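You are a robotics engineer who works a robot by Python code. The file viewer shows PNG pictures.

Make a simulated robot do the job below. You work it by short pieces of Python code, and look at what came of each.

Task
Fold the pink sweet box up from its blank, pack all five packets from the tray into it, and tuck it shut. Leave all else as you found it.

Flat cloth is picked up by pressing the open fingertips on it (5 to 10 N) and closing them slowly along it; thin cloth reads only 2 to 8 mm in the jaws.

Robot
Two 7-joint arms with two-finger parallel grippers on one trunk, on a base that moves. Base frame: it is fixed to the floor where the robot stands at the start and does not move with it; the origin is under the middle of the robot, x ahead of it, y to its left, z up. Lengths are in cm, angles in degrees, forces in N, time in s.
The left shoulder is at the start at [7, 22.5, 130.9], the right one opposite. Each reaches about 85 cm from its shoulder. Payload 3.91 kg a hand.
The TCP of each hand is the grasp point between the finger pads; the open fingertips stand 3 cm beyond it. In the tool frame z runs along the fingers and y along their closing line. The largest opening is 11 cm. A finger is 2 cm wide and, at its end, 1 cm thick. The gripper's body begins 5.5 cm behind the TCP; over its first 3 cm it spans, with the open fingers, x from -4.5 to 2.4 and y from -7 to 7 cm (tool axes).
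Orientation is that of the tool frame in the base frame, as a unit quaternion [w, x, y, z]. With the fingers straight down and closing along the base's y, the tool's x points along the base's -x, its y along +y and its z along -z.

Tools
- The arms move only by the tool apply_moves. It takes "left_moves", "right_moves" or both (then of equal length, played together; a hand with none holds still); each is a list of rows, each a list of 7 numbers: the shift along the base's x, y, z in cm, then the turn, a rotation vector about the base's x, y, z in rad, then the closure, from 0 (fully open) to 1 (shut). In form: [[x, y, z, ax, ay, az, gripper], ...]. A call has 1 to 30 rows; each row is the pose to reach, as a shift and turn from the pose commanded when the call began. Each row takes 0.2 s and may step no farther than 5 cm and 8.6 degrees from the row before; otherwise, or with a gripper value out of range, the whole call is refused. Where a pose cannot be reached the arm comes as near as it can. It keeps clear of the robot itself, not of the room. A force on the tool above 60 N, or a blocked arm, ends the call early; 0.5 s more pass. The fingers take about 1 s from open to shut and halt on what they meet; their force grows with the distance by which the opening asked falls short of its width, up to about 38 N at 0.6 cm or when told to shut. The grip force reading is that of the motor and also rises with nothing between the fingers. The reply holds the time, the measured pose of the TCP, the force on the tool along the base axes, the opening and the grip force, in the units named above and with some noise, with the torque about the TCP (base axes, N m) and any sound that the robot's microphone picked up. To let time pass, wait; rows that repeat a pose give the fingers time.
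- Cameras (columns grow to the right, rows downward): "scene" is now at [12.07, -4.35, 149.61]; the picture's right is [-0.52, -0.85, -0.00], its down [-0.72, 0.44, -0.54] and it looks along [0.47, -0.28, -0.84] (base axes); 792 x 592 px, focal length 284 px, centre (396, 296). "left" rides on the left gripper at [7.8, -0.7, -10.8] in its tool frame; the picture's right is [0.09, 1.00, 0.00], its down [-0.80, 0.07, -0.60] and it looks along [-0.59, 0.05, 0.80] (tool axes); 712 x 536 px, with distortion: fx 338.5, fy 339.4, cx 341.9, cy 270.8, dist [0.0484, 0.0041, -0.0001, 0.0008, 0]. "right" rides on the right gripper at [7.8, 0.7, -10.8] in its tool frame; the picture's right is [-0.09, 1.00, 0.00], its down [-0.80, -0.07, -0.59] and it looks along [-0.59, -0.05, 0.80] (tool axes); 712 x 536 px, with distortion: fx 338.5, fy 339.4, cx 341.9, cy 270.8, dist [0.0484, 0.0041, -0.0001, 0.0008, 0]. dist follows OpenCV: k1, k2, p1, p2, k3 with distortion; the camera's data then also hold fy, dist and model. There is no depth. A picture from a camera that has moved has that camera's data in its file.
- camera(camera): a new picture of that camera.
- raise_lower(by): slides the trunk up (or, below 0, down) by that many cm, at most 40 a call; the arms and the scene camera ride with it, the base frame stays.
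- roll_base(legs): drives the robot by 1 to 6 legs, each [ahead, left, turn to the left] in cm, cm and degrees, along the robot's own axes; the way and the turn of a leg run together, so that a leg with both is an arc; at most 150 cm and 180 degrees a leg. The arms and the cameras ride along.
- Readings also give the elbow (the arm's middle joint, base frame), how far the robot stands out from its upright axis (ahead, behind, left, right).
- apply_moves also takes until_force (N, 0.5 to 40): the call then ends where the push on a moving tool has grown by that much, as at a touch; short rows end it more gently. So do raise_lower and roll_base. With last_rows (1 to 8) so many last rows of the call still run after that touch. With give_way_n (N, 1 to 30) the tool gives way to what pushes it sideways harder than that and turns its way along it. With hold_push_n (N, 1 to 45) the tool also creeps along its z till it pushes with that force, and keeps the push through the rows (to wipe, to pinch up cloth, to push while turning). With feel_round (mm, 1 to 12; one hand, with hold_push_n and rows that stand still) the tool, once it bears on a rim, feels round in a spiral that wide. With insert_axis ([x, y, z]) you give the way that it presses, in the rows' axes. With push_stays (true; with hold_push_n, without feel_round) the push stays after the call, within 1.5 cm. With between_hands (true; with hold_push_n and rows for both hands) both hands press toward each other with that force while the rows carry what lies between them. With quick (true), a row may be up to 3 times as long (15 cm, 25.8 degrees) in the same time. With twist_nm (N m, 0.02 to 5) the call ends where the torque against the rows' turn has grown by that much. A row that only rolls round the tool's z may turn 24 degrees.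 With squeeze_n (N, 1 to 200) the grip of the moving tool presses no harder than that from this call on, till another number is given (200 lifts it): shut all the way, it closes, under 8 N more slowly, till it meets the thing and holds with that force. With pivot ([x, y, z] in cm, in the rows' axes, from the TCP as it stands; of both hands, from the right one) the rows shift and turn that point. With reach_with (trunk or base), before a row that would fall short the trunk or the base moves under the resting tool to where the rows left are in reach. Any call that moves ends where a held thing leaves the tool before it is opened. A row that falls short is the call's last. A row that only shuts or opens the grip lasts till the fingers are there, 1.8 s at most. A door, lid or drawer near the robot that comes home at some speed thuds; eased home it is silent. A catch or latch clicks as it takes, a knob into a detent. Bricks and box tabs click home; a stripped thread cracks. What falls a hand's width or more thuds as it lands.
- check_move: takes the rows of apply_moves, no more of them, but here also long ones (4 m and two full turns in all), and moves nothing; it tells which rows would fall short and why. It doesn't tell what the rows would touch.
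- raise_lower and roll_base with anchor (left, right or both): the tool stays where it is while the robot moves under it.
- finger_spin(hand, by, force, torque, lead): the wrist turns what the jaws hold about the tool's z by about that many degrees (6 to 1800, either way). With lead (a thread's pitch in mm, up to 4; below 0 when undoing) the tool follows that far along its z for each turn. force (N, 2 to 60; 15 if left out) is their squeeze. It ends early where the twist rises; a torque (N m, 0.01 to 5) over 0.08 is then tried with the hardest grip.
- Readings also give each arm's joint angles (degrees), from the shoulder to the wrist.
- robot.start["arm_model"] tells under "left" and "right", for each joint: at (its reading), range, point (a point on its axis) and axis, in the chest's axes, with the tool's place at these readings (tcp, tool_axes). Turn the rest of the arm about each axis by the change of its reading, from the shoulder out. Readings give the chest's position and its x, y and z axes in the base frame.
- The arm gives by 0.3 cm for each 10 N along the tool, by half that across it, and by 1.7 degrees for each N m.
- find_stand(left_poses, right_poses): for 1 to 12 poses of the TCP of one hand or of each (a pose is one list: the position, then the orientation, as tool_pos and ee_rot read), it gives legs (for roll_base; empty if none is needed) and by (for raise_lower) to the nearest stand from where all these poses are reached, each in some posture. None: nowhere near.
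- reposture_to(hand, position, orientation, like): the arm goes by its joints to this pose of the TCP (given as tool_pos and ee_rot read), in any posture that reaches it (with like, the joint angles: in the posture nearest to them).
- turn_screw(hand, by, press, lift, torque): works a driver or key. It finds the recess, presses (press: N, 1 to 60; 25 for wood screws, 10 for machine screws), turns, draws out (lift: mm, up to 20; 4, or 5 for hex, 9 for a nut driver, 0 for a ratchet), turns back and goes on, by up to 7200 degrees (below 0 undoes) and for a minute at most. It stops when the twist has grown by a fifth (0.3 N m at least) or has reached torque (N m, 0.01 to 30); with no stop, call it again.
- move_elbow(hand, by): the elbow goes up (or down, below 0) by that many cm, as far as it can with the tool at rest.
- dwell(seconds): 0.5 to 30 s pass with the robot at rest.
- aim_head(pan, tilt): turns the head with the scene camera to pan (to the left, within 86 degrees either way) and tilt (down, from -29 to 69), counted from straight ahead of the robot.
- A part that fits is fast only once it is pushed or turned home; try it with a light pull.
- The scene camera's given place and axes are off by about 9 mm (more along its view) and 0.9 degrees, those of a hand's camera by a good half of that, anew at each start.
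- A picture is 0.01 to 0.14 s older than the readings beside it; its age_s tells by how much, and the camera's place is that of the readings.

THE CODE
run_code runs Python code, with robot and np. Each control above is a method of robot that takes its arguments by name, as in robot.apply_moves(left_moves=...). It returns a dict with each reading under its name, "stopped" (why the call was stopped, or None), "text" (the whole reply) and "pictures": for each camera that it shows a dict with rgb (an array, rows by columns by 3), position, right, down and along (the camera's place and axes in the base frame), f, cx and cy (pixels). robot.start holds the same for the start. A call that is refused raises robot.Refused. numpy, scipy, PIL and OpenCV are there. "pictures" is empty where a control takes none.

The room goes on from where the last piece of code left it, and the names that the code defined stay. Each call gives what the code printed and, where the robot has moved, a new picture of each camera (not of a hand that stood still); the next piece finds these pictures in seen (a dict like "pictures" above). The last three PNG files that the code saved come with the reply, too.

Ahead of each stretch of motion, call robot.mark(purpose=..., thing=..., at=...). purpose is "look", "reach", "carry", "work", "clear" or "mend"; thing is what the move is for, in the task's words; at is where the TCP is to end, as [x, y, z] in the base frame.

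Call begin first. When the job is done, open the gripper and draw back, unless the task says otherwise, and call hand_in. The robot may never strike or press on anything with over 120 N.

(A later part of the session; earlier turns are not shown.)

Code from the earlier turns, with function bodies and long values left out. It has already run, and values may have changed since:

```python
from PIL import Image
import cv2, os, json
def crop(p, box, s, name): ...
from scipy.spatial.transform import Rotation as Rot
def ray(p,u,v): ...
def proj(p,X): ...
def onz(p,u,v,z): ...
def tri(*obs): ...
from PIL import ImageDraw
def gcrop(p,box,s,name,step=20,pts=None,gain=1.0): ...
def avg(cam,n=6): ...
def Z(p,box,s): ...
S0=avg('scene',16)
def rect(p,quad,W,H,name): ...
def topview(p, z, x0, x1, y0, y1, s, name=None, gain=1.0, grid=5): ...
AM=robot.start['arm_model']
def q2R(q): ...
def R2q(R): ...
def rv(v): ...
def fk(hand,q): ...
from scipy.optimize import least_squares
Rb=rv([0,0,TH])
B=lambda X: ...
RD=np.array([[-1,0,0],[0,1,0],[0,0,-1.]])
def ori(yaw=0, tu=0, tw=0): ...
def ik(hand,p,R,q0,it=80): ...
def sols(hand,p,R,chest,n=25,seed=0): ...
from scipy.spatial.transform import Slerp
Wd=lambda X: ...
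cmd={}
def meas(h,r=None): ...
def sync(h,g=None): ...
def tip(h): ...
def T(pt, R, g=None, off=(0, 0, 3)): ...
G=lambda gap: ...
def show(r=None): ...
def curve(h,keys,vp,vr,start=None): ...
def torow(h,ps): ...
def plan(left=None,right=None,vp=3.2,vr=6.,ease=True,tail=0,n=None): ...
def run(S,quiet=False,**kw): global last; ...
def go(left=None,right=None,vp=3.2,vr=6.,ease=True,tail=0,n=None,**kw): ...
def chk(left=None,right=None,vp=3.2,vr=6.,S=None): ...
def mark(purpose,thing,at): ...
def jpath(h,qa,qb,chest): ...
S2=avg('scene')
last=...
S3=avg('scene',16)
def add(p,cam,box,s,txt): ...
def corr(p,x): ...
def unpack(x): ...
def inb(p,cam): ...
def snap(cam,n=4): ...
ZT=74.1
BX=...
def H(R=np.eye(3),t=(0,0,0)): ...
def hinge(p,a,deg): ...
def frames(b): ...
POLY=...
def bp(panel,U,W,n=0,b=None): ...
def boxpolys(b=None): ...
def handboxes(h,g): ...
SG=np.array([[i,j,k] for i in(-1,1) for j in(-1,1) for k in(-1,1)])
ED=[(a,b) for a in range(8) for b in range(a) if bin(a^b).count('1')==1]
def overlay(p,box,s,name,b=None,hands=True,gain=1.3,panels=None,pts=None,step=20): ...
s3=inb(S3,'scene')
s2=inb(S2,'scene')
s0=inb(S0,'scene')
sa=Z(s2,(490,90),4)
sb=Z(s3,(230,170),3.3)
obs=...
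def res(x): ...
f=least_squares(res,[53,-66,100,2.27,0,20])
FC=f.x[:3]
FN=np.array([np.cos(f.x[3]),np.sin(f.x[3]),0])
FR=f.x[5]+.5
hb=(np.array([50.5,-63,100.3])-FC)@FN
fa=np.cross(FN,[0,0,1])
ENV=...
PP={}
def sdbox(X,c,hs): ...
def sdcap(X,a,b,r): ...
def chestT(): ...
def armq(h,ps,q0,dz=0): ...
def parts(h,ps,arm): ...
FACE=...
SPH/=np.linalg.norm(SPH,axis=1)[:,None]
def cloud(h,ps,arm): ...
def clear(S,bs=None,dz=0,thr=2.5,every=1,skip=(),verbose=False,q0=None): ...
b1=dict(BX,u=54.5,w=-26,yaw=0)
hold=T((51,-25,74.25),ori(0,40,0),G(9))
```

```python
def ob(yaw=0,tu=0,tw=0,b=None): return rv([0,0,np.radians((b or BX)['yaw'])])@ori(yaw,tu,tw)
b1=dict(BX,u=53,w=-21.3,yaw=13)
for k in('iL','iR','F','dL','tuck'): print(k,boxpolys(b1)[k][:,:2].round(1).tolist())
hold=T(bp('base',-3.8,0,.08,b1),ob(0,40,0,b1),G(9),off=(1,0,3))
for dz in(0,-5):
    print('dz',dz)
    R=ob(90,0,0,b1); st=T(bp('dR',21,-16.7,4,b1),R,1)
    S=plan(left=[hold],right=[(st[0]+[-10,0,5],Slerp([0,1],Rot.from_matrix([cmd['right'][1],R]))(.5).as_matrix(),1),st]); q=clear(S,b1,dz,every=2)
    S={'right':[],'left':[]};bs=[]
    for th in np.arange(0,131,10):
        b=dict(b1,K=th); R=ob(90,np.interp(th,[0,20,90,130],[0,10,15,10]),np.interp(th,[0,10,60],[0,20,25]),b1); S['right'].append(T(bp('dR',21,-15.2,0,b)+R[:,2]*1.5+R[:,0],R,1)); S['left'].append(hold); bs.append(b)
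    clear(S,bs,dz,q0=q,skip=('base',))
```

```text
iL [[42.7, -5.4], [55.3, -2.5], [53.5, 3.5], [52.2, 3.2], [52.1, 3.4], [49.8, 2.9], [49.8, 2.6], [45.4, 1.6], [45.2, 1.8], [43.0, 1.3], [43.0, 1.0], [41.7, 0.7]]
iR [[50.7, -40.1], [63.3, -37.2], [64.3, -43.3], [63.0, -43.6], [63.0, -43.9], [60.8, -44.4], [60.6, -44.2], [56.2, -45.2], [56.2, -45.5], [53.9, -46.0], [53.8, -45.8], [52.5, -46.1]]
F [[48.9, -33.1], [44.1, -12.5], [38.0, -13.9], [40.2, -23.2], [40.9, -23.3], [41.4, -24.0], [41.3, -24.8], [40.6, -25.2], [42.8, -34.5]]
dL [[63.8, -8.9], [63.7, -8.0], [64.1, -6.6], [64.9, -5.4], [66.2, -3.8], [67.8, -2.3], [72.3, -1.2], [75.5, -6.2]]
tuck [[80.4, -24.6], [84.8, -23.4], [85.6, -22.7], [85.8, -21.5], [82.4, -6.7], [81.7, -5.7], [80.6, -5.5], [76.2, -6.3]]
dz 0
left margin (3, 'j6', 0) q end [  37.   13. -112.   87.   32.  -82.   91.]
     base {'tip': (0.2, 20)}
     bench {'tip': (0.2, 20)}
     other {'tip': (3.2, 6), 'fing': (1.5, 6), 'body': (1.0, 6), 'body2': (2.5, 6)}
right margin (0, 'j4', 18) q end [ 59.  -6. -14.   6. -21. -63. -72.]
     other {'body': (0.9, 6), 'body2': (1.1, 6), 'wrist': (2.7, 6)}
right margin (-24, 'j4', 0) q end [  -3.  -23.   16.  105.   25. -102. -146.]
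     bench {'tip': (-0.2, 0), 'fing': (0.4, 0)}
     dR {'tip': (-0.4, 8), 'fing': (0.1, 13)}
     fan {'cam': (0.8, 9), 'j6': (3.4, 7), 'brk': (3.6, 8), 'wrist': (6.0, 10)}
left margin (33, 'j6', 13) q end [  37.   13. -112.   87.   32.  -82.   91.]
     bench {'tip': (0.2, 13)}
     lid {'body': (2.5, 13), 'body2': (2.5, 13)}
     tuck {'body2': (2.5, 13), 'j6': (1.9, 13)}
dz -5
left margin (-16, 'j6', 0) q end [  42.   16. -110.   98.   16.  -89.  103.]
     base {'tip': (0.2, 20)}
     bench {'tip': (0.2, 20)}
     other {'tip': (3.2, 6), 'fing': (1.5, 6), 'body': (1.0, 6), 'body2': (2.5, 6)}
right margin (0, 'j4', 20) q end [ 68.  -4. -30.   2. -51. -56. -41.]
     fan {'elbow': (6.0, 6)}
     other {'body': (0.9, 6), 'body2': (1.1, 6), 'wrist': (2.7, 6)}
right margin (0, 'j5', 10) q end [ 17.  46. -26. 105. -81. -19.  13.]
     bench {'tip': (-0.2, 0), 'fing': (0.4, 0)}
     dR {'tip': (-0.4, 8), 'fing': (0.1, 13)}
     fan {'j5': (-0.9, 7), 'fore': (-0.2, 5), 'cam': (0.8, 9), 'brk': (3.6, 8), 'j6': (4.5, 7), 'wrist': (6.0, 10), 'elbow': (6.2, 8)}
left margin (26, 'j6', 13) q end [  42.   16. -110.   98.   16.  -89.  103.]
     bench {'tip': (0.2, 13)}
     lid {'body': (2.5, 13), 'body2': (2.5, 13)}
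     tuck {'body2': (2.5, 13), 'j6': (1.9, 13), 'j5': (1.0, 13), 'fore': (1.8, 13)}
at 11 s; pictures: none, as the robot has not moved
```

```python
def oa(az,tilt,roll=0,b=None):
    # fingers lean by tilt from straight down so that the tips point toward box azimuth az; roll 0: camera on the outer (low) side
    return rv([0,0,np.radians((b or BX)['yaw']+az)])@rv([0,-np.radians(tilt),0])@rv([0,0,np.radians(roll)])@RD
def plot(b,name,hs=()):
    im=Image.new('RGB',(1000,900),'white'); d=ImageDraw.Draw(im); f=lambda p:((20-p[1])*10,(105-p[0])*10)
    d.polygon([f(p) for p in[(45,20),(45,-40.1),(97.7,-40.1),(97.7,20)]],fill=(170,190,220))
    d.polygon([f(p) for p in[(49.7,20),(49.7,4.1),(68.8,4.1),(68.8,20)]],fill=(200,200,180)); d.polygon([f(p) for p in[(73.7,20),(73.7,.4),(97,.4),(97,20)]],fill=(200,170,100))
    for p in ENV['fan']: d.point(f(p),fill='black')
    for bb,col in b:
        for k,P in boxpolys(bb).items(): d.polygon([f(p) for p in P],outline=col)
    for h,ps,q in hs:
        q,e,pts,ax=armq(h,ps,q); d.line([f(p) for p in pts]+[f(ps[0])],fill='blue',width=3)
        for n,c,hs_ in handboxes(h,ps[2]):
            C=ps[0]+(np.array(c)+SG*hs_)@ps[1].T
            for i,j in ED: d.line([f(C[i]),f(C[j])],fill='teal')
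    im.save(name)
b1=dict(BX,u=56,w=-21.5,yaw=-55)
h0=T(bp('base',-3.8,0,.08),oa(0,40),G(9),off=(1,0,3)); hold=T(bp('base',-3.8,0,.08,b1),oa(0,40,0,b1),G(9),off=(1,0,3))
R=oa(75,50,0,b1); st=T(bp('dR',21.5,-18.5,-1,b1),R,1)
for dz in(0,):
    S=plan(left=[h0,hold],right=[((38,-42,88),None,1),st]); q=clear(S,b1,dz,every=2,skip=list(POLY))
    S={'right':[],'left':[]};bs=[]
    for th in np.arange(0,131,10):
        b=dict(b1,K=th); R=oa(75,50,0,b1); S['right'].append(T(bp('dR',21.5,-15.2,0,b)+R[:,2]*2+R[:,0],R,1)); S['left'].append(hold); bs.append(b)
    clear(S,bs,dz,q0=q,skip=('base',))
plot([(BX,'gray'),(b1,'red')],'a.png',[('left',hold,q['left']),('right',S['right'][0],q['right'])])
```

```text
left margin (7, 'j6', 0) q end [ 28.  41. -81.  94. -12. -22.  45.]
     bench {'tip': (0.2, 18)}
right margin (5, 'j4', 7) q end [-21.  55. -36.  93.  10.  -2.  44.]
     fan {'body': (4.3, 18), 'body2': (5.9, 18)}
right margin (15, 'j4', 10) q end [-32.  37. -53. 122.  39. -24.   6.]
     dR {'tip': (-0.5, 7), 'fing': (-0.3, 1)}
     fan {'body': (4.0, 1), 'body2': (5.5, 1)}
left margin (50, 'j4', 13) q end [ 28.  41. -81.  94. -12. -22.  45.]
     bench {'tip': (0.2, 13)}
     lid {'body': (2.5, 13), 'body2': (2.5, 13)}
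     tuck {'body2': (2.5, 13), 'j6': (2.3, 13)}
at 11 s; pictures: a.png
```

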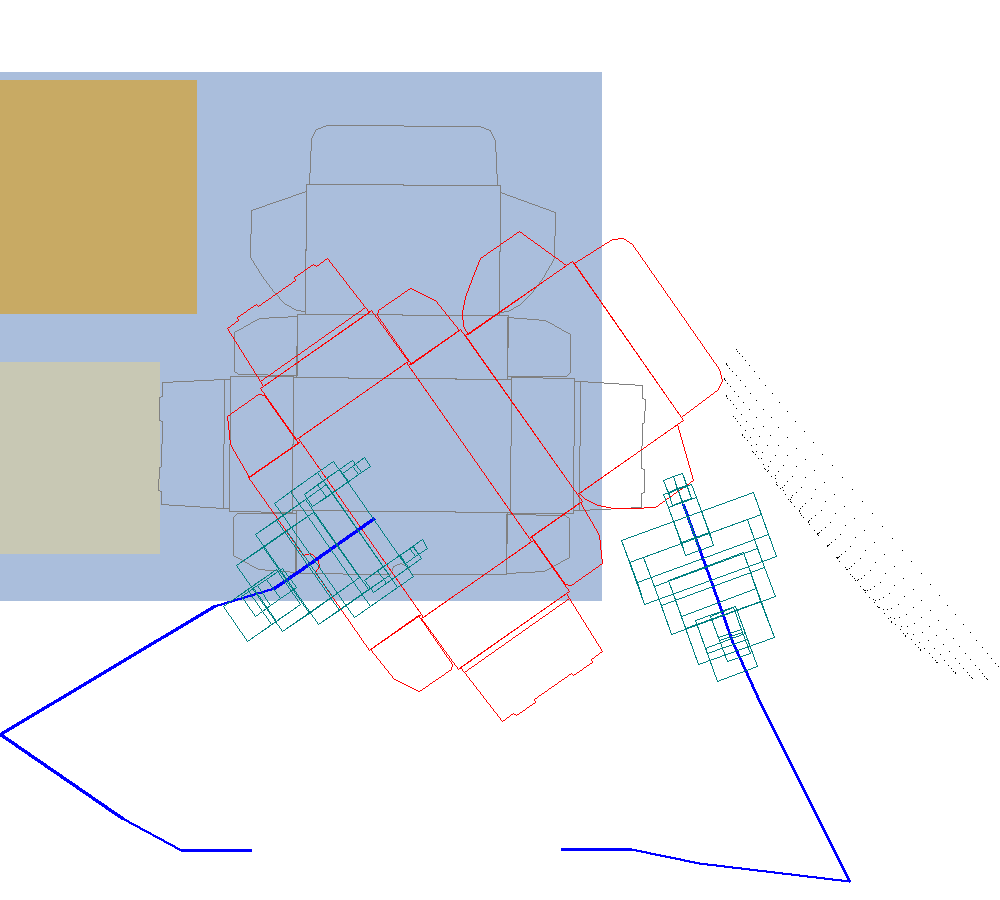

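```python
def ok(left=None,right=None,S=None,**kw):
    S=S or plan(left,right,**kw); N=len(next(iter(S.values()))); idx=np.unique(np.linspace(0,N-1,min(N,30)).round().astype(int))
    t=robot.check_move(**{h+'_moves':[torow(h,sq[i]) for i in idx] for h,sq in S.items()})['text']
    if 'every row is in reach' not in t: print('CHECK',N,t); return False
    return True
def do(left=None,right=None,vp=3.2,vr=6.,ease=True,tail=0,n=None,S=None,**kw):
    S=S or plan(left,right,vp,vr,ease,tail,n)
    assert ok(S=S),'not in reach'
    return run(S,**kw)
def rel(h,d,R=None,g=None): return (cmd[h][0]+np.array(d,float),R,g)
h0=T(bp('base',-3.8,0,.08),oa(0,40),0,off=(1,0,3))
mark('reach','floor of the pink blank',h0[0])
do(left=[(h0[0]+[0,0,1.],h0[1],0)])
F0=B(last['left_contact_force'])
do(left=[rel('left',[0,0,-1.6])],n=14,ease=False,until_force=4)
p,R=meas('left'); print(p+R@[1,0,3])
```

```text
t 14.0 stopped: None
  left tip [ 57.5  -20.    75.83] z [ 0.64  0.   -0.77] F [-0.86 -0.65 -0.4 ] M [-0.03  0.03  0.  ] gap 10.98 0.0 q [ 24  22 -88  89  34 -62  57] elb [ 32.  11. 105.]
  right tip [ 51.28 -44.63  85.16] z [ 0.38  0.   -0.93] F [-0.04 -0.22  0.  ] M [-0.02 -0.01 -0.01] gap 0.01 29.6 q [-20  36  -4 124 -58 -62  84] elb [ 14. -61. 107.]
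  > left joints allow a turn about the tool's z of: [360.0, -160.0]
t 17.0 stopped: stopped in row 12 (left hand): the force on the tool changed by as much as was asked; the commanded pose now lies on the row's line, as far along as the tool got
  left tip [ 57.4  -19.92  74.97] z [ 0.64 -0.   -0.77] F [ 0.13 -1.21  0.5 ] M [-0.08 -0.04 -0.02] gap 10.98 0.1 q [ 24  21 -88  87  34 -61  57] elb [ 32.  11. 104.]
  right tip [ 51.3  -44.63  85.16] z [ 0.38  0.   -0.93] F [-1.02  1.07 -0.6 ] M [ 0.05 -0.01  0.  ] gap 0.01 29.5 q [-20  36  -4 124 -58 -62  84] elb [ 14. -61. 107.]
  > left joints allow a turn about the tool's z of: [360.0, -160.0]
  > stopped in row 12 (left hand): the force on the tool changed by as much as was asked; the commanded pose now lies on the row's line, as far along as the tool got
[ 56.64 -19.92  74.33]
at 17 s; pictures: scene, left
```

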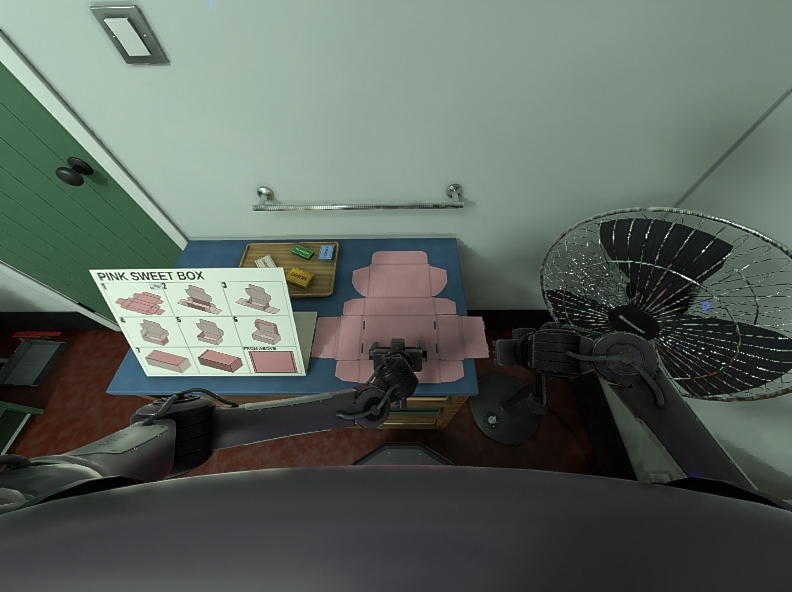

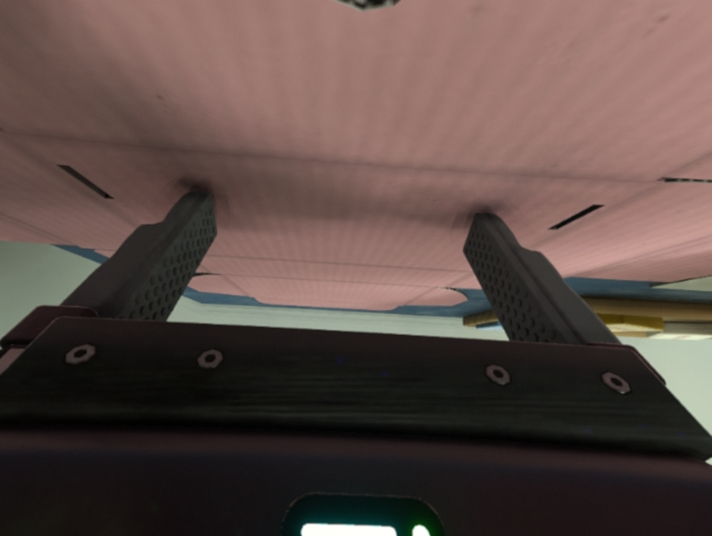

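```python
mark('work','pink blank, pressing it to slide it',cmd['left'][0])
do(left=[rel('left',[0,0,-.35])],n=2,ease=False,tail=3)
print(cmd['left'][0],meas('left')[0])
```

```text
t 18.1 stopped: None
  left tip [ 57.42 -19.97  74.93] z [ 0.64 -0.   -0.76] F [-2.1   4.19  8.1 ] M [-0.03 -0.06  0.  ] gap 10.97 0.1 q [ 24  21 -88  86  34 -60  57] elb [ 31.  11. 104.]
  right tip [ 51.28 -44.67  85.35] z [ 0.38  0.   -0.93] F [ 0.11 -0.39  0.  ] M [-0.02  0.01  0.01] gap 0.01 29.8 q [-20  36  -4 123 -58 -62  84] elb [ 14. -61. 107.]
  > left joints allow a turn about the tool's z of: [360.0, -150.0]
[ 55.48 -19.92  76.92] [ 55.48 -19.97  77.22]
at 18 s; pictures: scene
```

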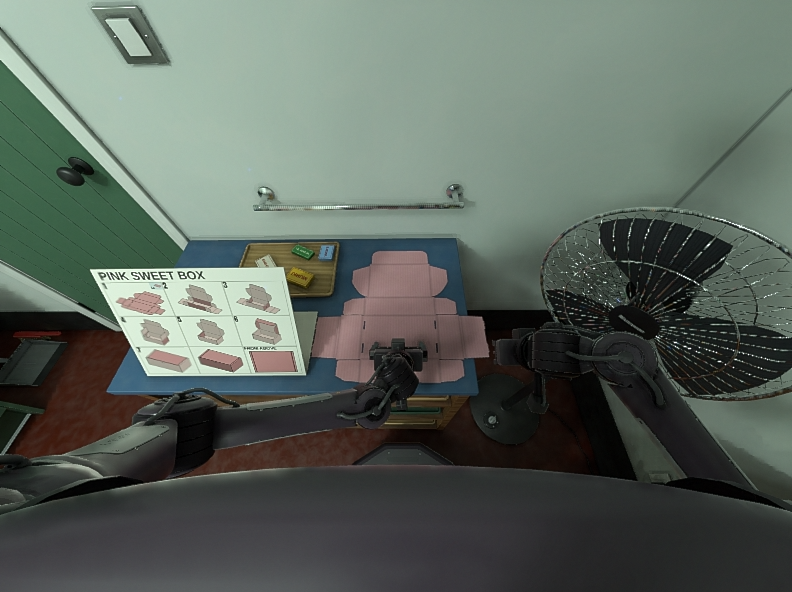

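```python
def carry(h,poses,b0=None):
    b0=b0 or BX; M0=frames(b0)['base']; X=np.linalg.inv(M0)@H(cmd[h][1],cmd[h][0]); out=[]
    for u,w,yaw in poses:
        M=frames(dict(b0,u=u,w=w,yaw=yaw))['base']@X; out.append((M[:3,3],M[:3,:3],None))
    return out
path=[(59.8,-21.5,-2),(58.6,-22,-11),(57.5,-21.9,-22),(56.4,-20.8,-42),(56,-19.5,-55)]
k=carry('left',path)
mark('work','pink blank, sliding it to the bench corner',k[-1][0])
do(left=k,vp=1.,vr=3.5,tail=2)
BX.update(u=56,w=-19.5,yaw=-55)
sc=snap('scene'); lc=snap('left')
overlay(sc,(290,230,560,440),5,'a.png',hands=False); overlay(lc,(0,0,712,340),2,'b.png',hands=False)
```

```text
t 22.4 stopped: None
  left tip [ 54.37 -17.2   74.9 ] z [ 0.37 -0.53 -0.76] F [-1.85 -2.69  6.7 ] M [-0.05 -0.14  0.03] gap 10.97 0.0 q [ 32  44 -86  96  -9 -19  48] elb [ 32.  22. 112.]
  right tip [ 51.3  -44.7   85.35] z [ 0.38  0.   -0.93] F [-0.47 -0.55  0.3 ] M [ 0.04  0.   -0.02] gap 0.01 29.4 q [-20  36  -4 123 -58 -62  84] elb [ 14. -61. 107.]
  > left joints allow a turn about the tool's z of: [250.0, -190.0]
at 22 s; pictures: scene, left, a.png, b.png
```

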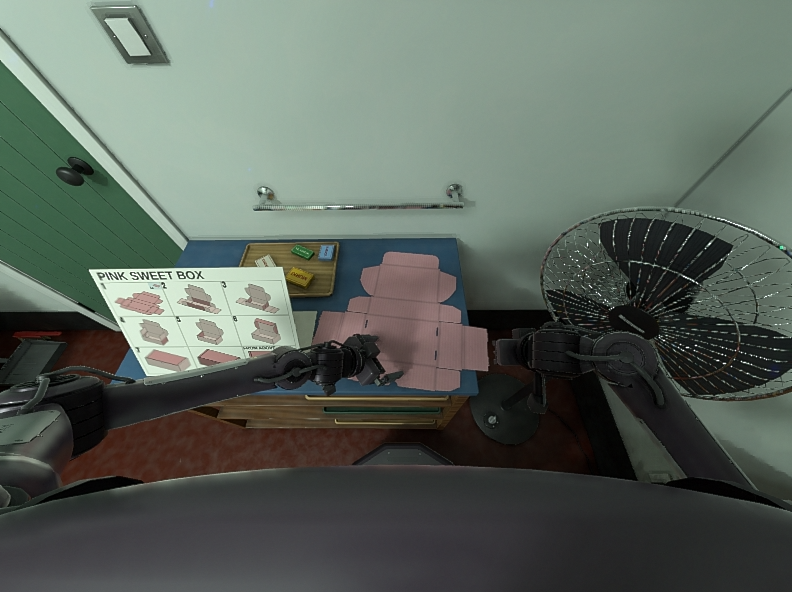

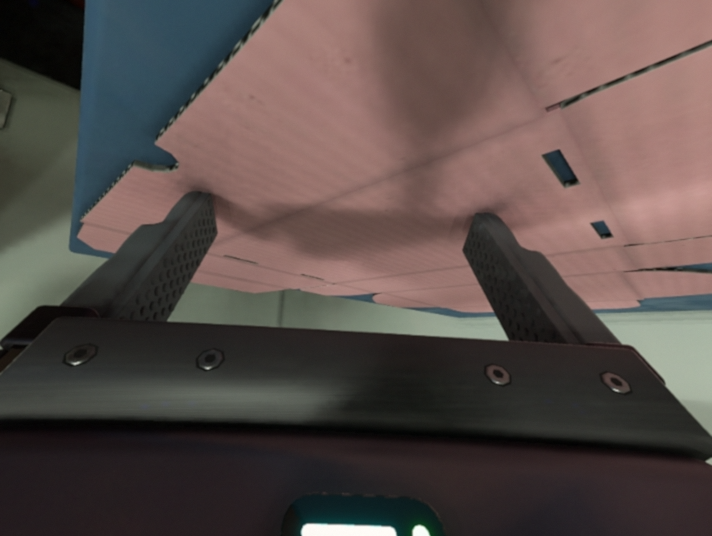

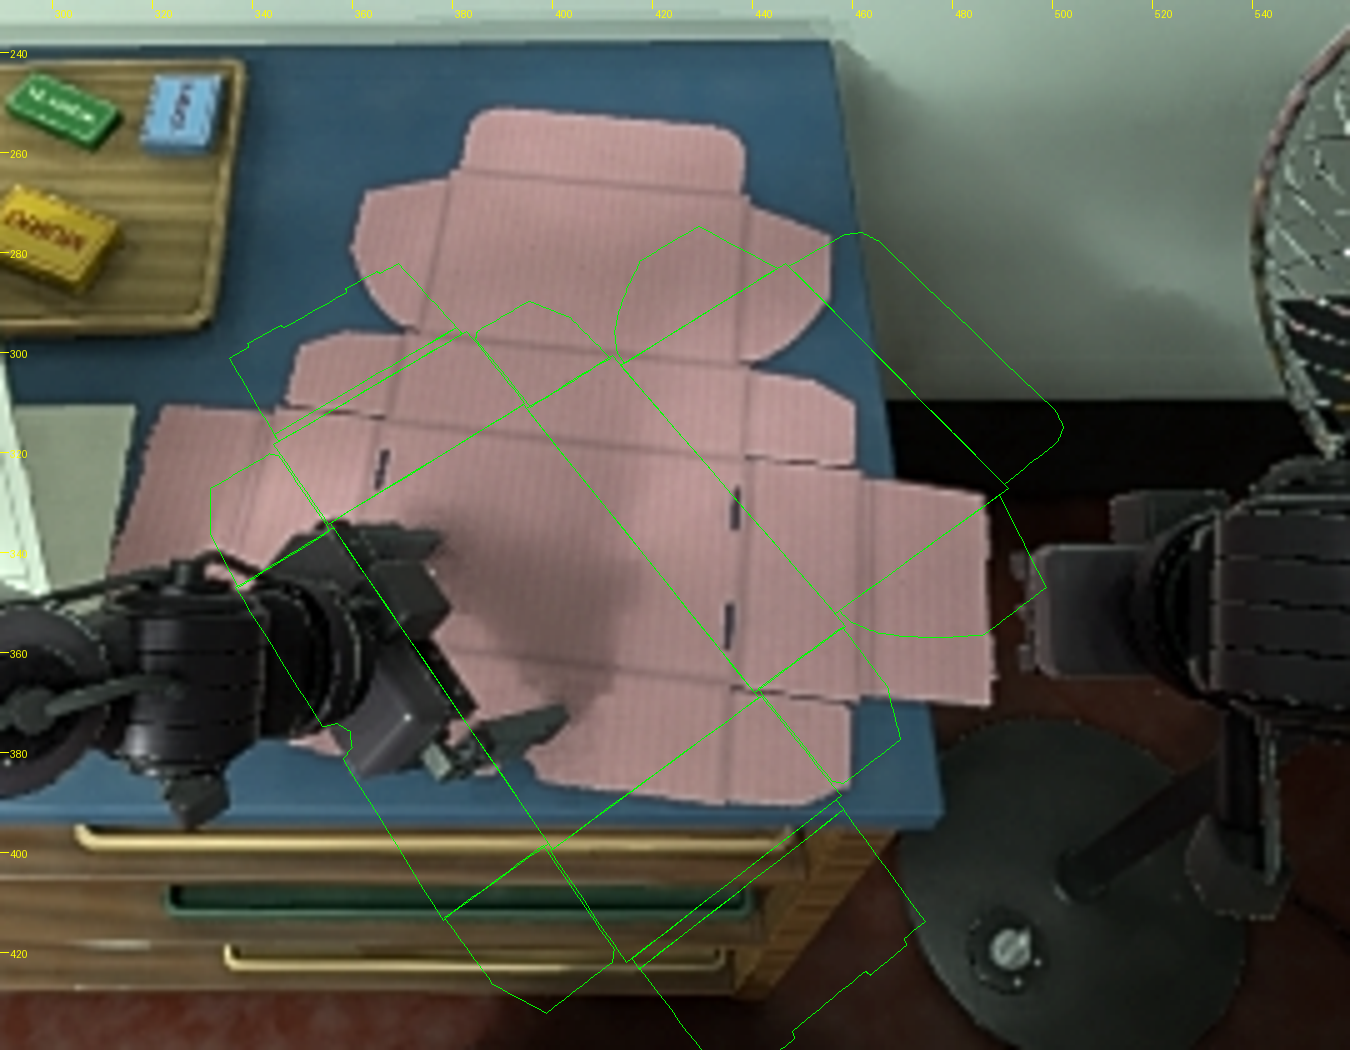

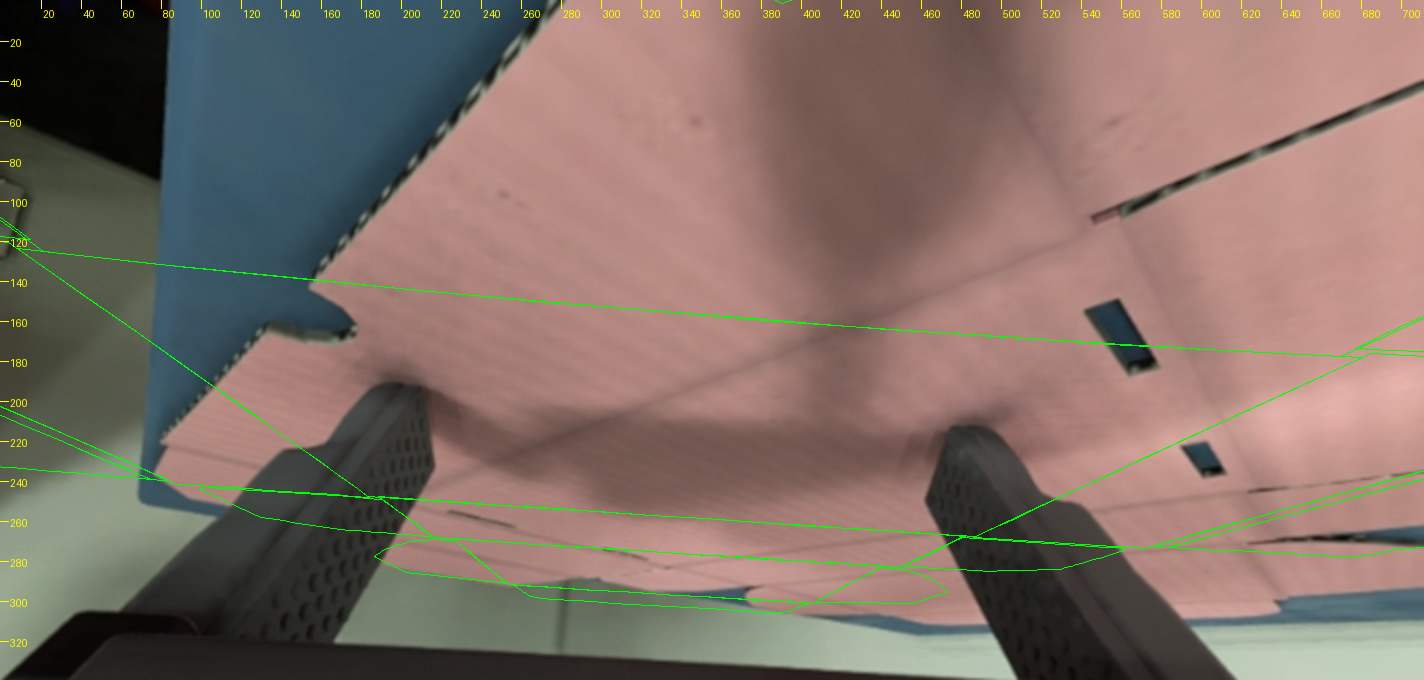

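```python
def fitbox(obs,free,b=None,quiet=False):
    # obs: (picture,u,v,panel,U,W)
    b=dict(b or BX)
    def res(x):
        bb=dict(b,**dict(zip(free,x))); M=frames(bb); out=[]
        for p,u,v,pn,U,W in obs:
            X=(M[pn]@[U,W,.07,1])[:3]; out+=list(proj(p,X)[0]-[u,v])
        return out
    f=least_squares(res,[b[k] for k in free],loss='soft_l1'); b.update(zip(free,map(float,f.x)))
    if not quiet: print({k:round(b[k],2) for k in free},'res',f.fun.round(1))
    return b
z=Z(sc,(290,230),5); y=Z(lc,(0,0),2)
o1=[(*z(737,487),'base',4.85,-10.2),(*z(735,530),'base',2.15,-10.2),(*z(731,604),'base',-2.15,-10.2),(*z(729,648),'base',-4.85,-10.2),(*z(385,450),'base',4.85,10.2),(*z(380,489),'base',2.15,10.2),
(*z(162,406),'iL',6.1,24),(*z(984,494),'iR',6.1,-24),(*z(990,705),'iR',-6.1,-24),(*z(365,192),'dL',23.35,15.2),(*z(830,236),'dR',23.35,-15.2)]
b=fitbox(o1,['u','w','yaw'],dict(BX,u=60,w=-20.5,yaw=-5))
o2=[(*y(1102,305),'base',-4.85,10.2),(*y(1145,371),'base',-2.15,10.2),(*y(1195,445),'base',2.15,10.2),(*y(1214,475),'base',4.85,10.2),(*y(310,287),'F',-12.92,1.05),(*y(266,333),'F',-12.92,-1.05),(*y(160,441),'F',-12.92,-10.55)]
b2=fitbox(o2,['u','w','yaw'],b)
BX.update(b); print(boxpolys()['iL'].round(1))
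last=robot.dwell(seconds=0.5); show()
```

```text
{'u': 59.66, 'w': -20.24, 'yaw': -7.45} res [ 0.   0.  -0.1  0.  -0.2 -0.4 -0.3  0.2  0.4 -0.2 -0.4  0.3  0.4  0.  -0.3  0.   0.2 -0.3 -0.1  0.3  0.4  0.1]
{'u': 59.44, 'w': -20.45, 'yaw': -7.56} res [-0.4 -4.5 -0.6 -3.9 -2.  -4.4 -0.7 -2.9  2.4 -3.4  3.8 -4.6  1.2 -1.3]
[[55.6 -1.8 74.2]
 [68.3 -3.4 74.2]
 [68.8  2.8 74.2]
 [67.5  2.9 74.2]
 [67.4  3.2 74.2]
 [65.1  3.5 74.2]
 [65.   3.3 74.2]
 [60.5  3.9 74.2]
 [60.5  4.1 74.2]
 [58.2  4.4 74.2]
 [58.1  4.2 74.2]
 [56.7  4.4 74.2]]
t 22.9 stopped: None
  left tip [ 54.37 -17.2   74.89] z [ 0.37 -0.53 -0.76] F [-1.93 -3.13  7.4 ] M [-0.08 -0.12  0.02] gap 10.97 0.0 q [ 32  44 -86  96  -9 -19  48] elb [ 32.  22. 112.]
  right tip [ 51.29 -44.7   85.36] z [ 0.38  0.   -0.93] F [-0.21  0.77 -0.7 ] M [ 0.03  0.01 -0.03] gap 0.01 29.3 q [-20  36  -4 123 -58 -62  84] elb [ 14. -61. 107.]
at 23 s; pictures: scene
```

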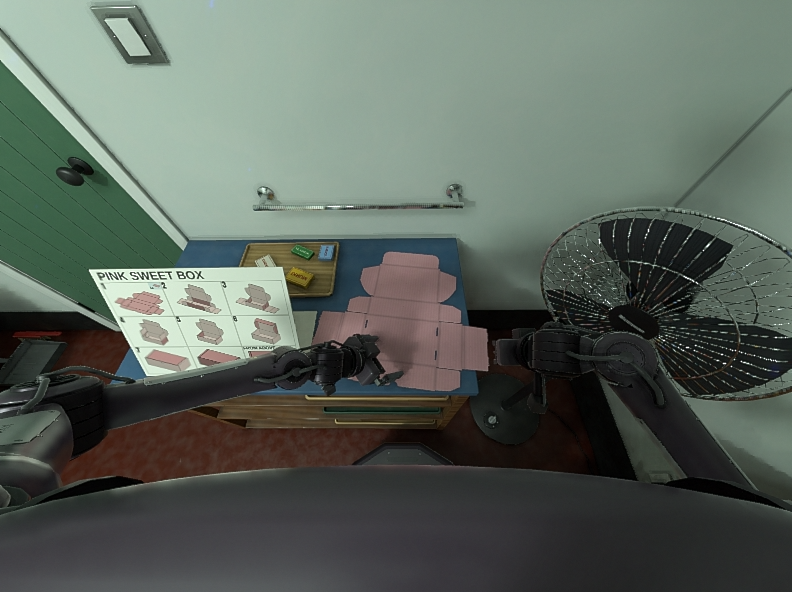

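```python
mark('mend','pink blank, drawing it off the stand',cmd['left'][0]+[-1,-3,-.4])
do(left=[rel('left',[-.05,-.2,-.4]),rel('left',[-1,-3,-.4])],vp=.5,tail=2)
sc=snap('scene'); overlay(sc,(290,230,560,440),5,'a.png',hands=False)
```

```text
t 25.0 stopped: None
  left tip [ 53.68 -19.68  74.85] z [ 0.38 -0.53 -0.76] F [ 0.52  7.1  17.5 ] M [-0.07  0.03  0.02] gap 10.98 0.0 q [ 32  41 -88  95  -8 -22  48] elb [ 33.  20. 111.]
  right tip [ 51.29 -44.56  85.26] z [ 0.38  0.   -0.93] F [ 0.38 -0.62 -0.2 ] M [0.05 0.   0.01] gap 0.01 29.3 q [-20  36  -4 123 -58 -62  83] elb [ 14. -61. 108.]
  > left joints allow a turn about the tool's z of: [260.0, -190.0]
at 25 s; pictures: scene, left, a.png
```

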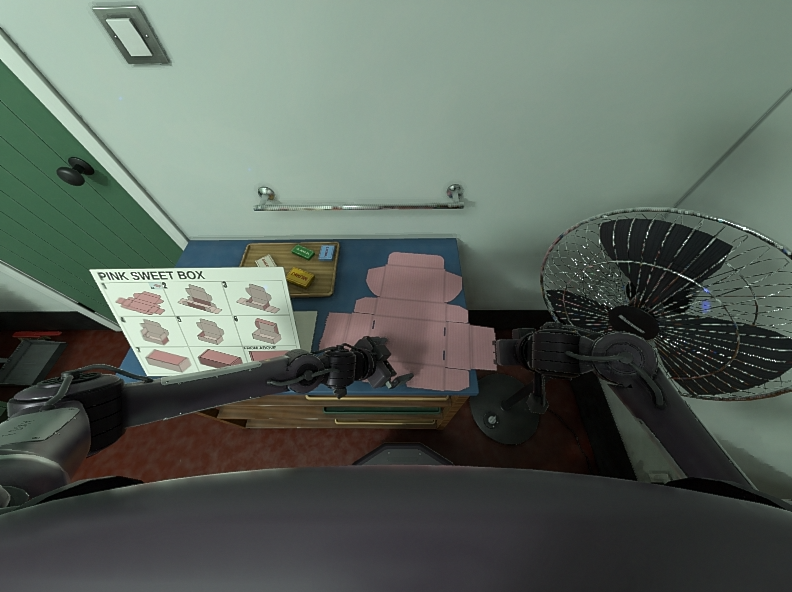

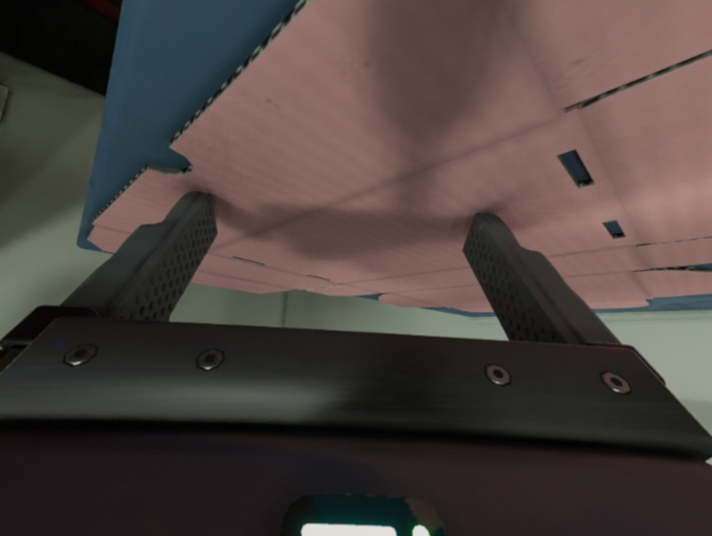

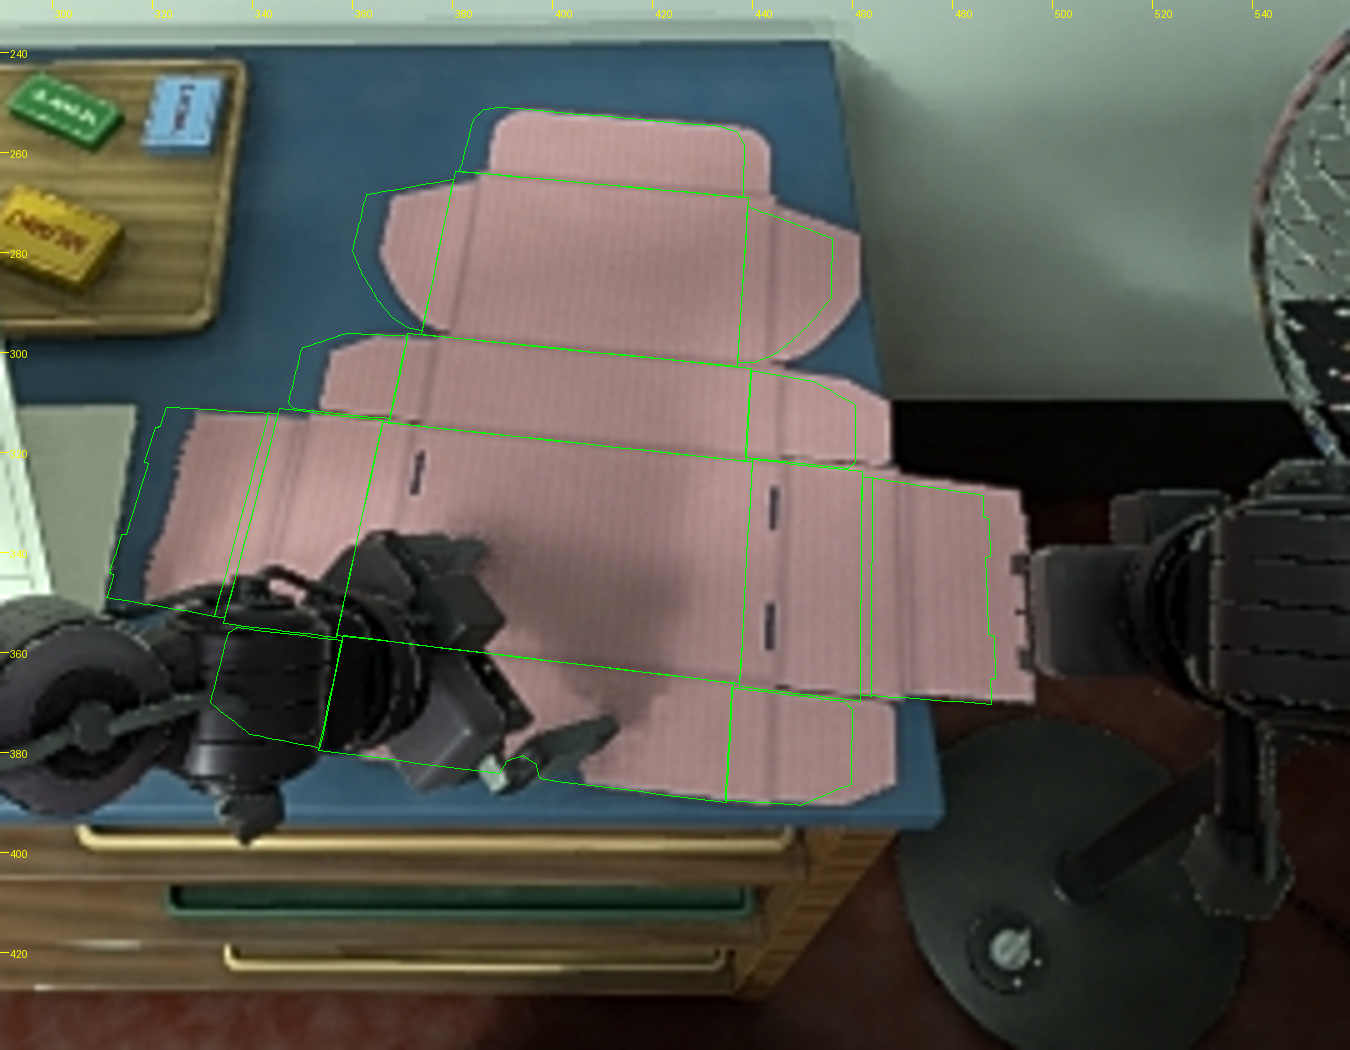

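```python
z=Z(sc,(290,230),5)
o1=[(*z(775,487),'base',4.85,-10.2),(*z(773,529),'base',2.15,-10.2),(*z(771,603),'base',-2.15,-10.2),(*z(770,648),'base',-4.85,-10.2),(*z(421,452),'base',4.85,10.2),(*z(415,493),'base',2.15,10.2),
(*z(195,413),'iL',6.1,24),(*z(1020,491),'iR',6.1,-24),(*z(1034,701),'iR',-6.1,-24),(*z(392,201),'dL',23.35,15.2),(*z(860,236),'dR',23.35,-15.2)]
BX.update(fitbox(o1,['u','w','yaw']))
p,R=meas('left'); piv=p+R@[1,5.85,3]; print('pivot',piv,(np.linalg.inv(frames(BX)['base'])@np.r_[piv,1]))
def turned(b,c,a):
    v=rv([0,0,np.radians(a)])@[b['u']-c[0],b['w']-c[1],0]; return dict(b,u=c[0]+v[0],w=c[1]+v[1],yaw=b['yaw']+a)
A=-55-BX['yaw']; b1=turned(BX,piv,A); print(b1['u'],b1['w'])
def pushpose(a,gapU=0,z=-1.):
    b=turned(BX,piv,a); R=ob(0,0,-np.interp(a,[A,0],[0,20]),b); 
    return T(bp('base',6.18+1.0+gapU,-22.6,z,b),R,1),b
k0,_=pushpose(0,1.2); ku,_=pushpose(0,1.8,3)
S=plan(right=[ku,k0]); q=clear(S,every=2); print(ok(S=S))
ps=[pushpose(a) for a in np.linspace(0,A,12)]
clear({'right':[x[0] for x in ps]},[x[1] for x in ps],q0=q)
print(ok(right=[ku,k0]+[x[0] for x in ps]))
plot([(BX,'gray'),(b1,'red')],'a.png',[('left',cmd['left'],q['left']),('right',k0,q['right'])])
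```

```text
{'u': 59.53, 'w': -22.32, 'yaw': -6.61} res [-0.2  0.  -0.   0.2 -0.1 -0.2 -0.1  0.2  0.3  0.3 -0.   0.4  0.5  0.  -0.3 -0.  -0.  -0.2 -0.  -0.7  0.1 -0.1]
pivot [ 58.02 -15.68  74.21] [-2.26  6.42  0.03  1.  ]
54.05457409128778 -21.212246305989055
right margin (0, 'j5', 2) q end [ 34.  15. -34.  48. -54. -75.  80.]
     fan {'body': (2.6, 2), 'body2': (4.4, 2), 'j5': (1.6, 4), 'fore': (2.8, 4)}
True
right margin (10, 'j5', 6) q end [-25.  19.  -8. 107. -55. -73. 124.]
     fan {'j5': (2.6, 2), 'fore': (3.6, 2), 'body': (4.6, 2), 'body2': (5.8, 3)}
     iR {'tip': (-0.1, 0), 'fing': (0.2, 0)}
True
at 25 s; pictures: scene, a.png
```

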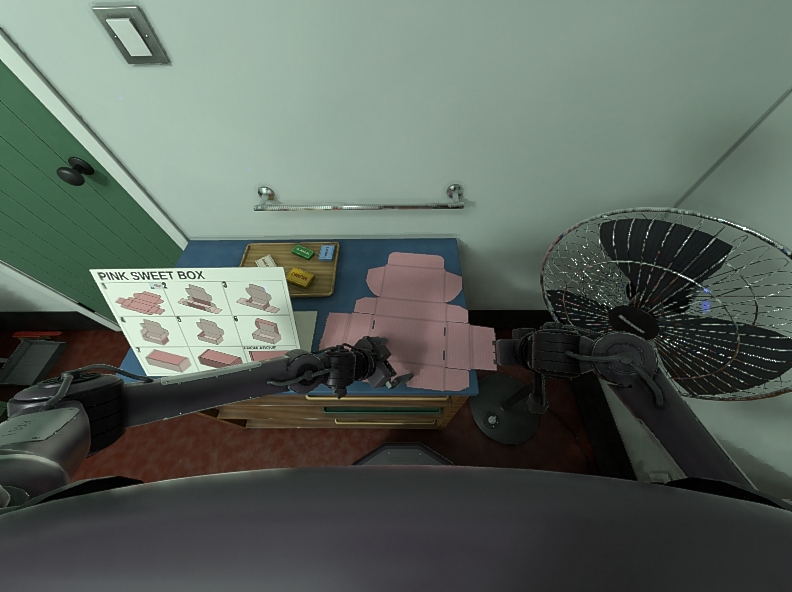

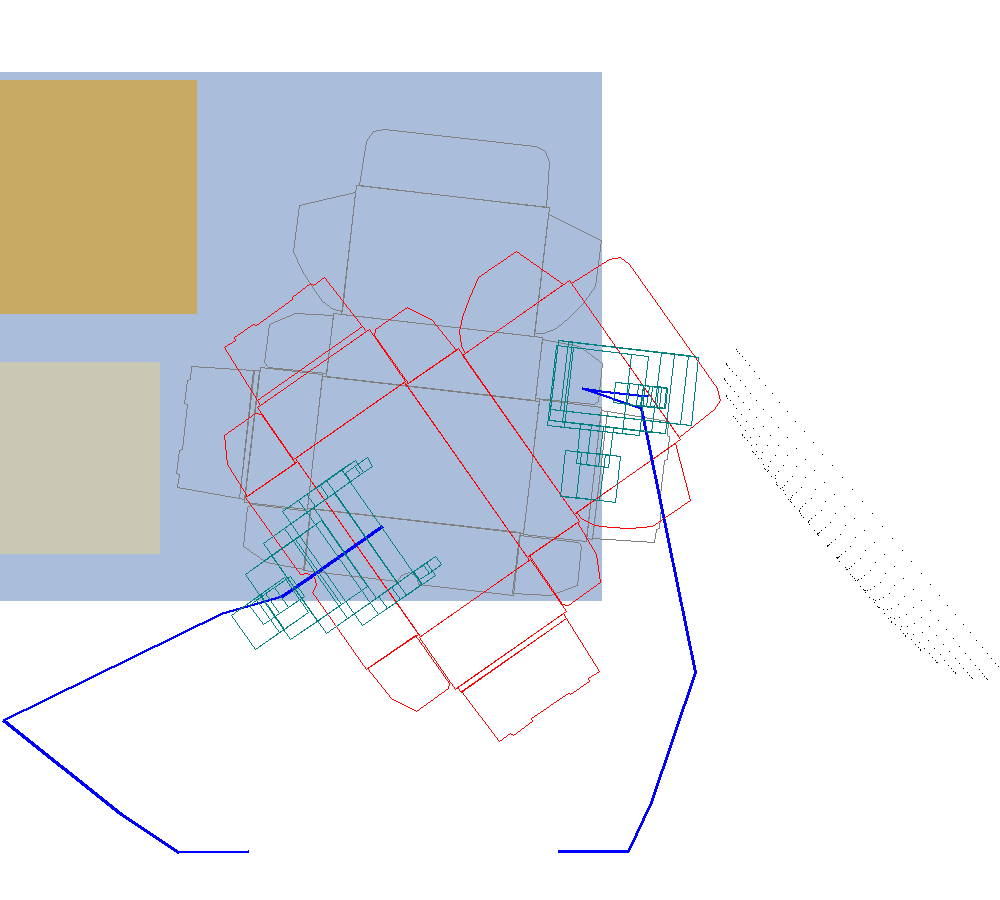

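```python
def pushpose(a,gapU=0,z=-1.):
    b=turned(BX,piv,a); R=ob(0,0,-np.interp(a,[A,0],[0,26]),b); 
    return T(bp('base',6.18+1.0+gapU,-22.6,z,b),R,1),b
k0,_=pushpose(0,1.0); ku,_=pushpose(0,1.2,2.5)
mid=T((58,-41,82),ori(-3,10,-14),1)
ps=[pushpose(a) for a in np.linspace(0,A,12)]
for seed in(None,[-22,24,-4,124,-35,-70,55],[-22,12,-4,124,-10,-78,25]):
    q0=armq('right',cmd['right'],last['right_joint angles'] if seed is None else seed); print('elbow',q0[2][3].round(1))
    S=plan(right=[mid,ku,k0]); q=clear(S,every=1,q0={'right':q0[0]})
    clear({'right':[x[0] for x in ps]},[x[1] for x in ps],q0=q)
```

```text
elbow [ 13.9 -60.6 107.4]
right margin (4, 'j5', 2) q end [ 36.  13. -39.  44. -52. -79.  81.]
     fan {'body': (5.8, 5), 'j5': (4.5, 6), 'fore': (5.8, 6)}
     iR {'tip': (0.9, 8), 'fing': (0.8, 8)}
right margin (11, 'j5', 7) q end [-24.  19.  -8. 107. -55. -73. 124.]
     fan {'j5': (3.8, 3), 'fore': (4.7, 3), 'body': (5.4, 3)}
     iR {'tip': (-0.1, 0), 'fing': (-0.0, 0)}
elbow [  9.6 -50.1 103.6]
right margin (21, 'j6', 4) q end [ 29.  12. -33.  53. -29. -85.  57.]
     fan {'body': (5.8, 5)}
     iR {'tip': (0.9, 8), 'fing': (0.8, 8)}
right margin (23, 'j6', 4) q end [-32.   8.  -5. 111. -21. -77.  83.]
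     fan {'body': (5.4, 3)}
     iR {'tip': (-0.1, 0), 'fing': (-0.0, 0)}
elbow [  7.5 -42.3 103.5]
right margin (21, 'j6', 4) q end [ 25.  11. -33.  56.  -3. -87.  34.]
     fan {'body': (5.8, 5)}
     iR {'tip': (0.9, 8), 'fing': (0.8, 8)}
right margin (23, 'j6', 3) q end [-33.   2.  -8. 111.  14. -78.  49.]
     fan {'body': (5.4, 3)}
     iR {'tip': (-0.1, 0), 'fing': (-0.0, 0)}
at 25 s; pictures: none, as the robot has not moved
```

```python
mark('reach','right side wall of the pink blank',k0[0])
last=robot.move_elbow(hand='right',by=-3.7); show()
pl,Rl=meas('left'); fwd=np.array([Rl[0,2],Rl[1,2],0]); fwd/=np.linalg.norm(fwd)
Rn=rv(-fwd*np.radians(3))@Rl
pin=T([piv[0],piv[1],74.31-.32],Rn,0,off=(1,5.85,3)); print('right finger z',(pin[0]+Rn@[1,-5.85,3]))
assert (pin[0]+Rn@[1,-5.85,3])[2]>74.5
S=plan(left=[pin],right=[mid,ku,k0],vp=2.6); clear(S,skip=('base','F'))
do(S=S)
rc=snap('right'); overlay(rc,(0,0,712,340),2,'a.png',hands=False)
```

```text
t 26.2 stopped: None
  left tip [ 53.67 -19.71  74.85] z [ 0.38 -0.53 -0.76] F [ 1.83  7.25 16.3 ] M [-0.09 -0.02  0.06] gap 10.99 0.0 q [ 32  41 -88  95  -8 -22  48] elb [ 33.  20. 111.]
  right tip [ 51.32 -44.55  85.26] z [ 0.38  0.   -0.93] F [-0.04  0.51  0.2 ] M [ 0.01 -0.02 -0.02] gap 0.01 29.6 q [-25  17   6 124 -52 -69  58] elb [ 10. -52. 104.]
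right finger z [ 48.48 -22.42  74.59]
left margin (50, 'j4', 0) q end [ 33.  40. -86.  94. -11. -19.  51.]
     bench {'tip': (-0.2, 0), 'fing': (0.9, 1)}
right margin (21, 'j6', 5) q end [ 29.  13. -33.  52. -32. -85.  60.]
     fan {'body': (5.7, 7)}
     iR {'tip': (0.9, 10), 'fing': (0.8, 10)}
t 28.7 stopped: None
  left tip [ 53.76 -19.75  75.25] z [ 0.36 -0.55 -0.75] F [0.09 0.44 8.5 ] M [ 0.22 -0.42  0.05] gap 10.99 0.0 q [ 32  42 -87  95  -9 -20  50] elb [ 32.  20. 111.]
  right tip [ 65.09 -45.52  73.33] z [-0.05 -0.44 -0.9 ] F [-0.62 -0.38 -0.3 ] M [-0.    0.01  0.04] gap 0.01 29.5 q [ 28  13 -32  55 -31 -86  60] elb [ 36. -49. 106.]
  > left joints allow a turn about the tool's z of: [260.0, -190.0]
  > right joints allow a turn about the tool's z of: [210.0, -320.0]
at 29 s; pictures: scene, right, left, a.png
```

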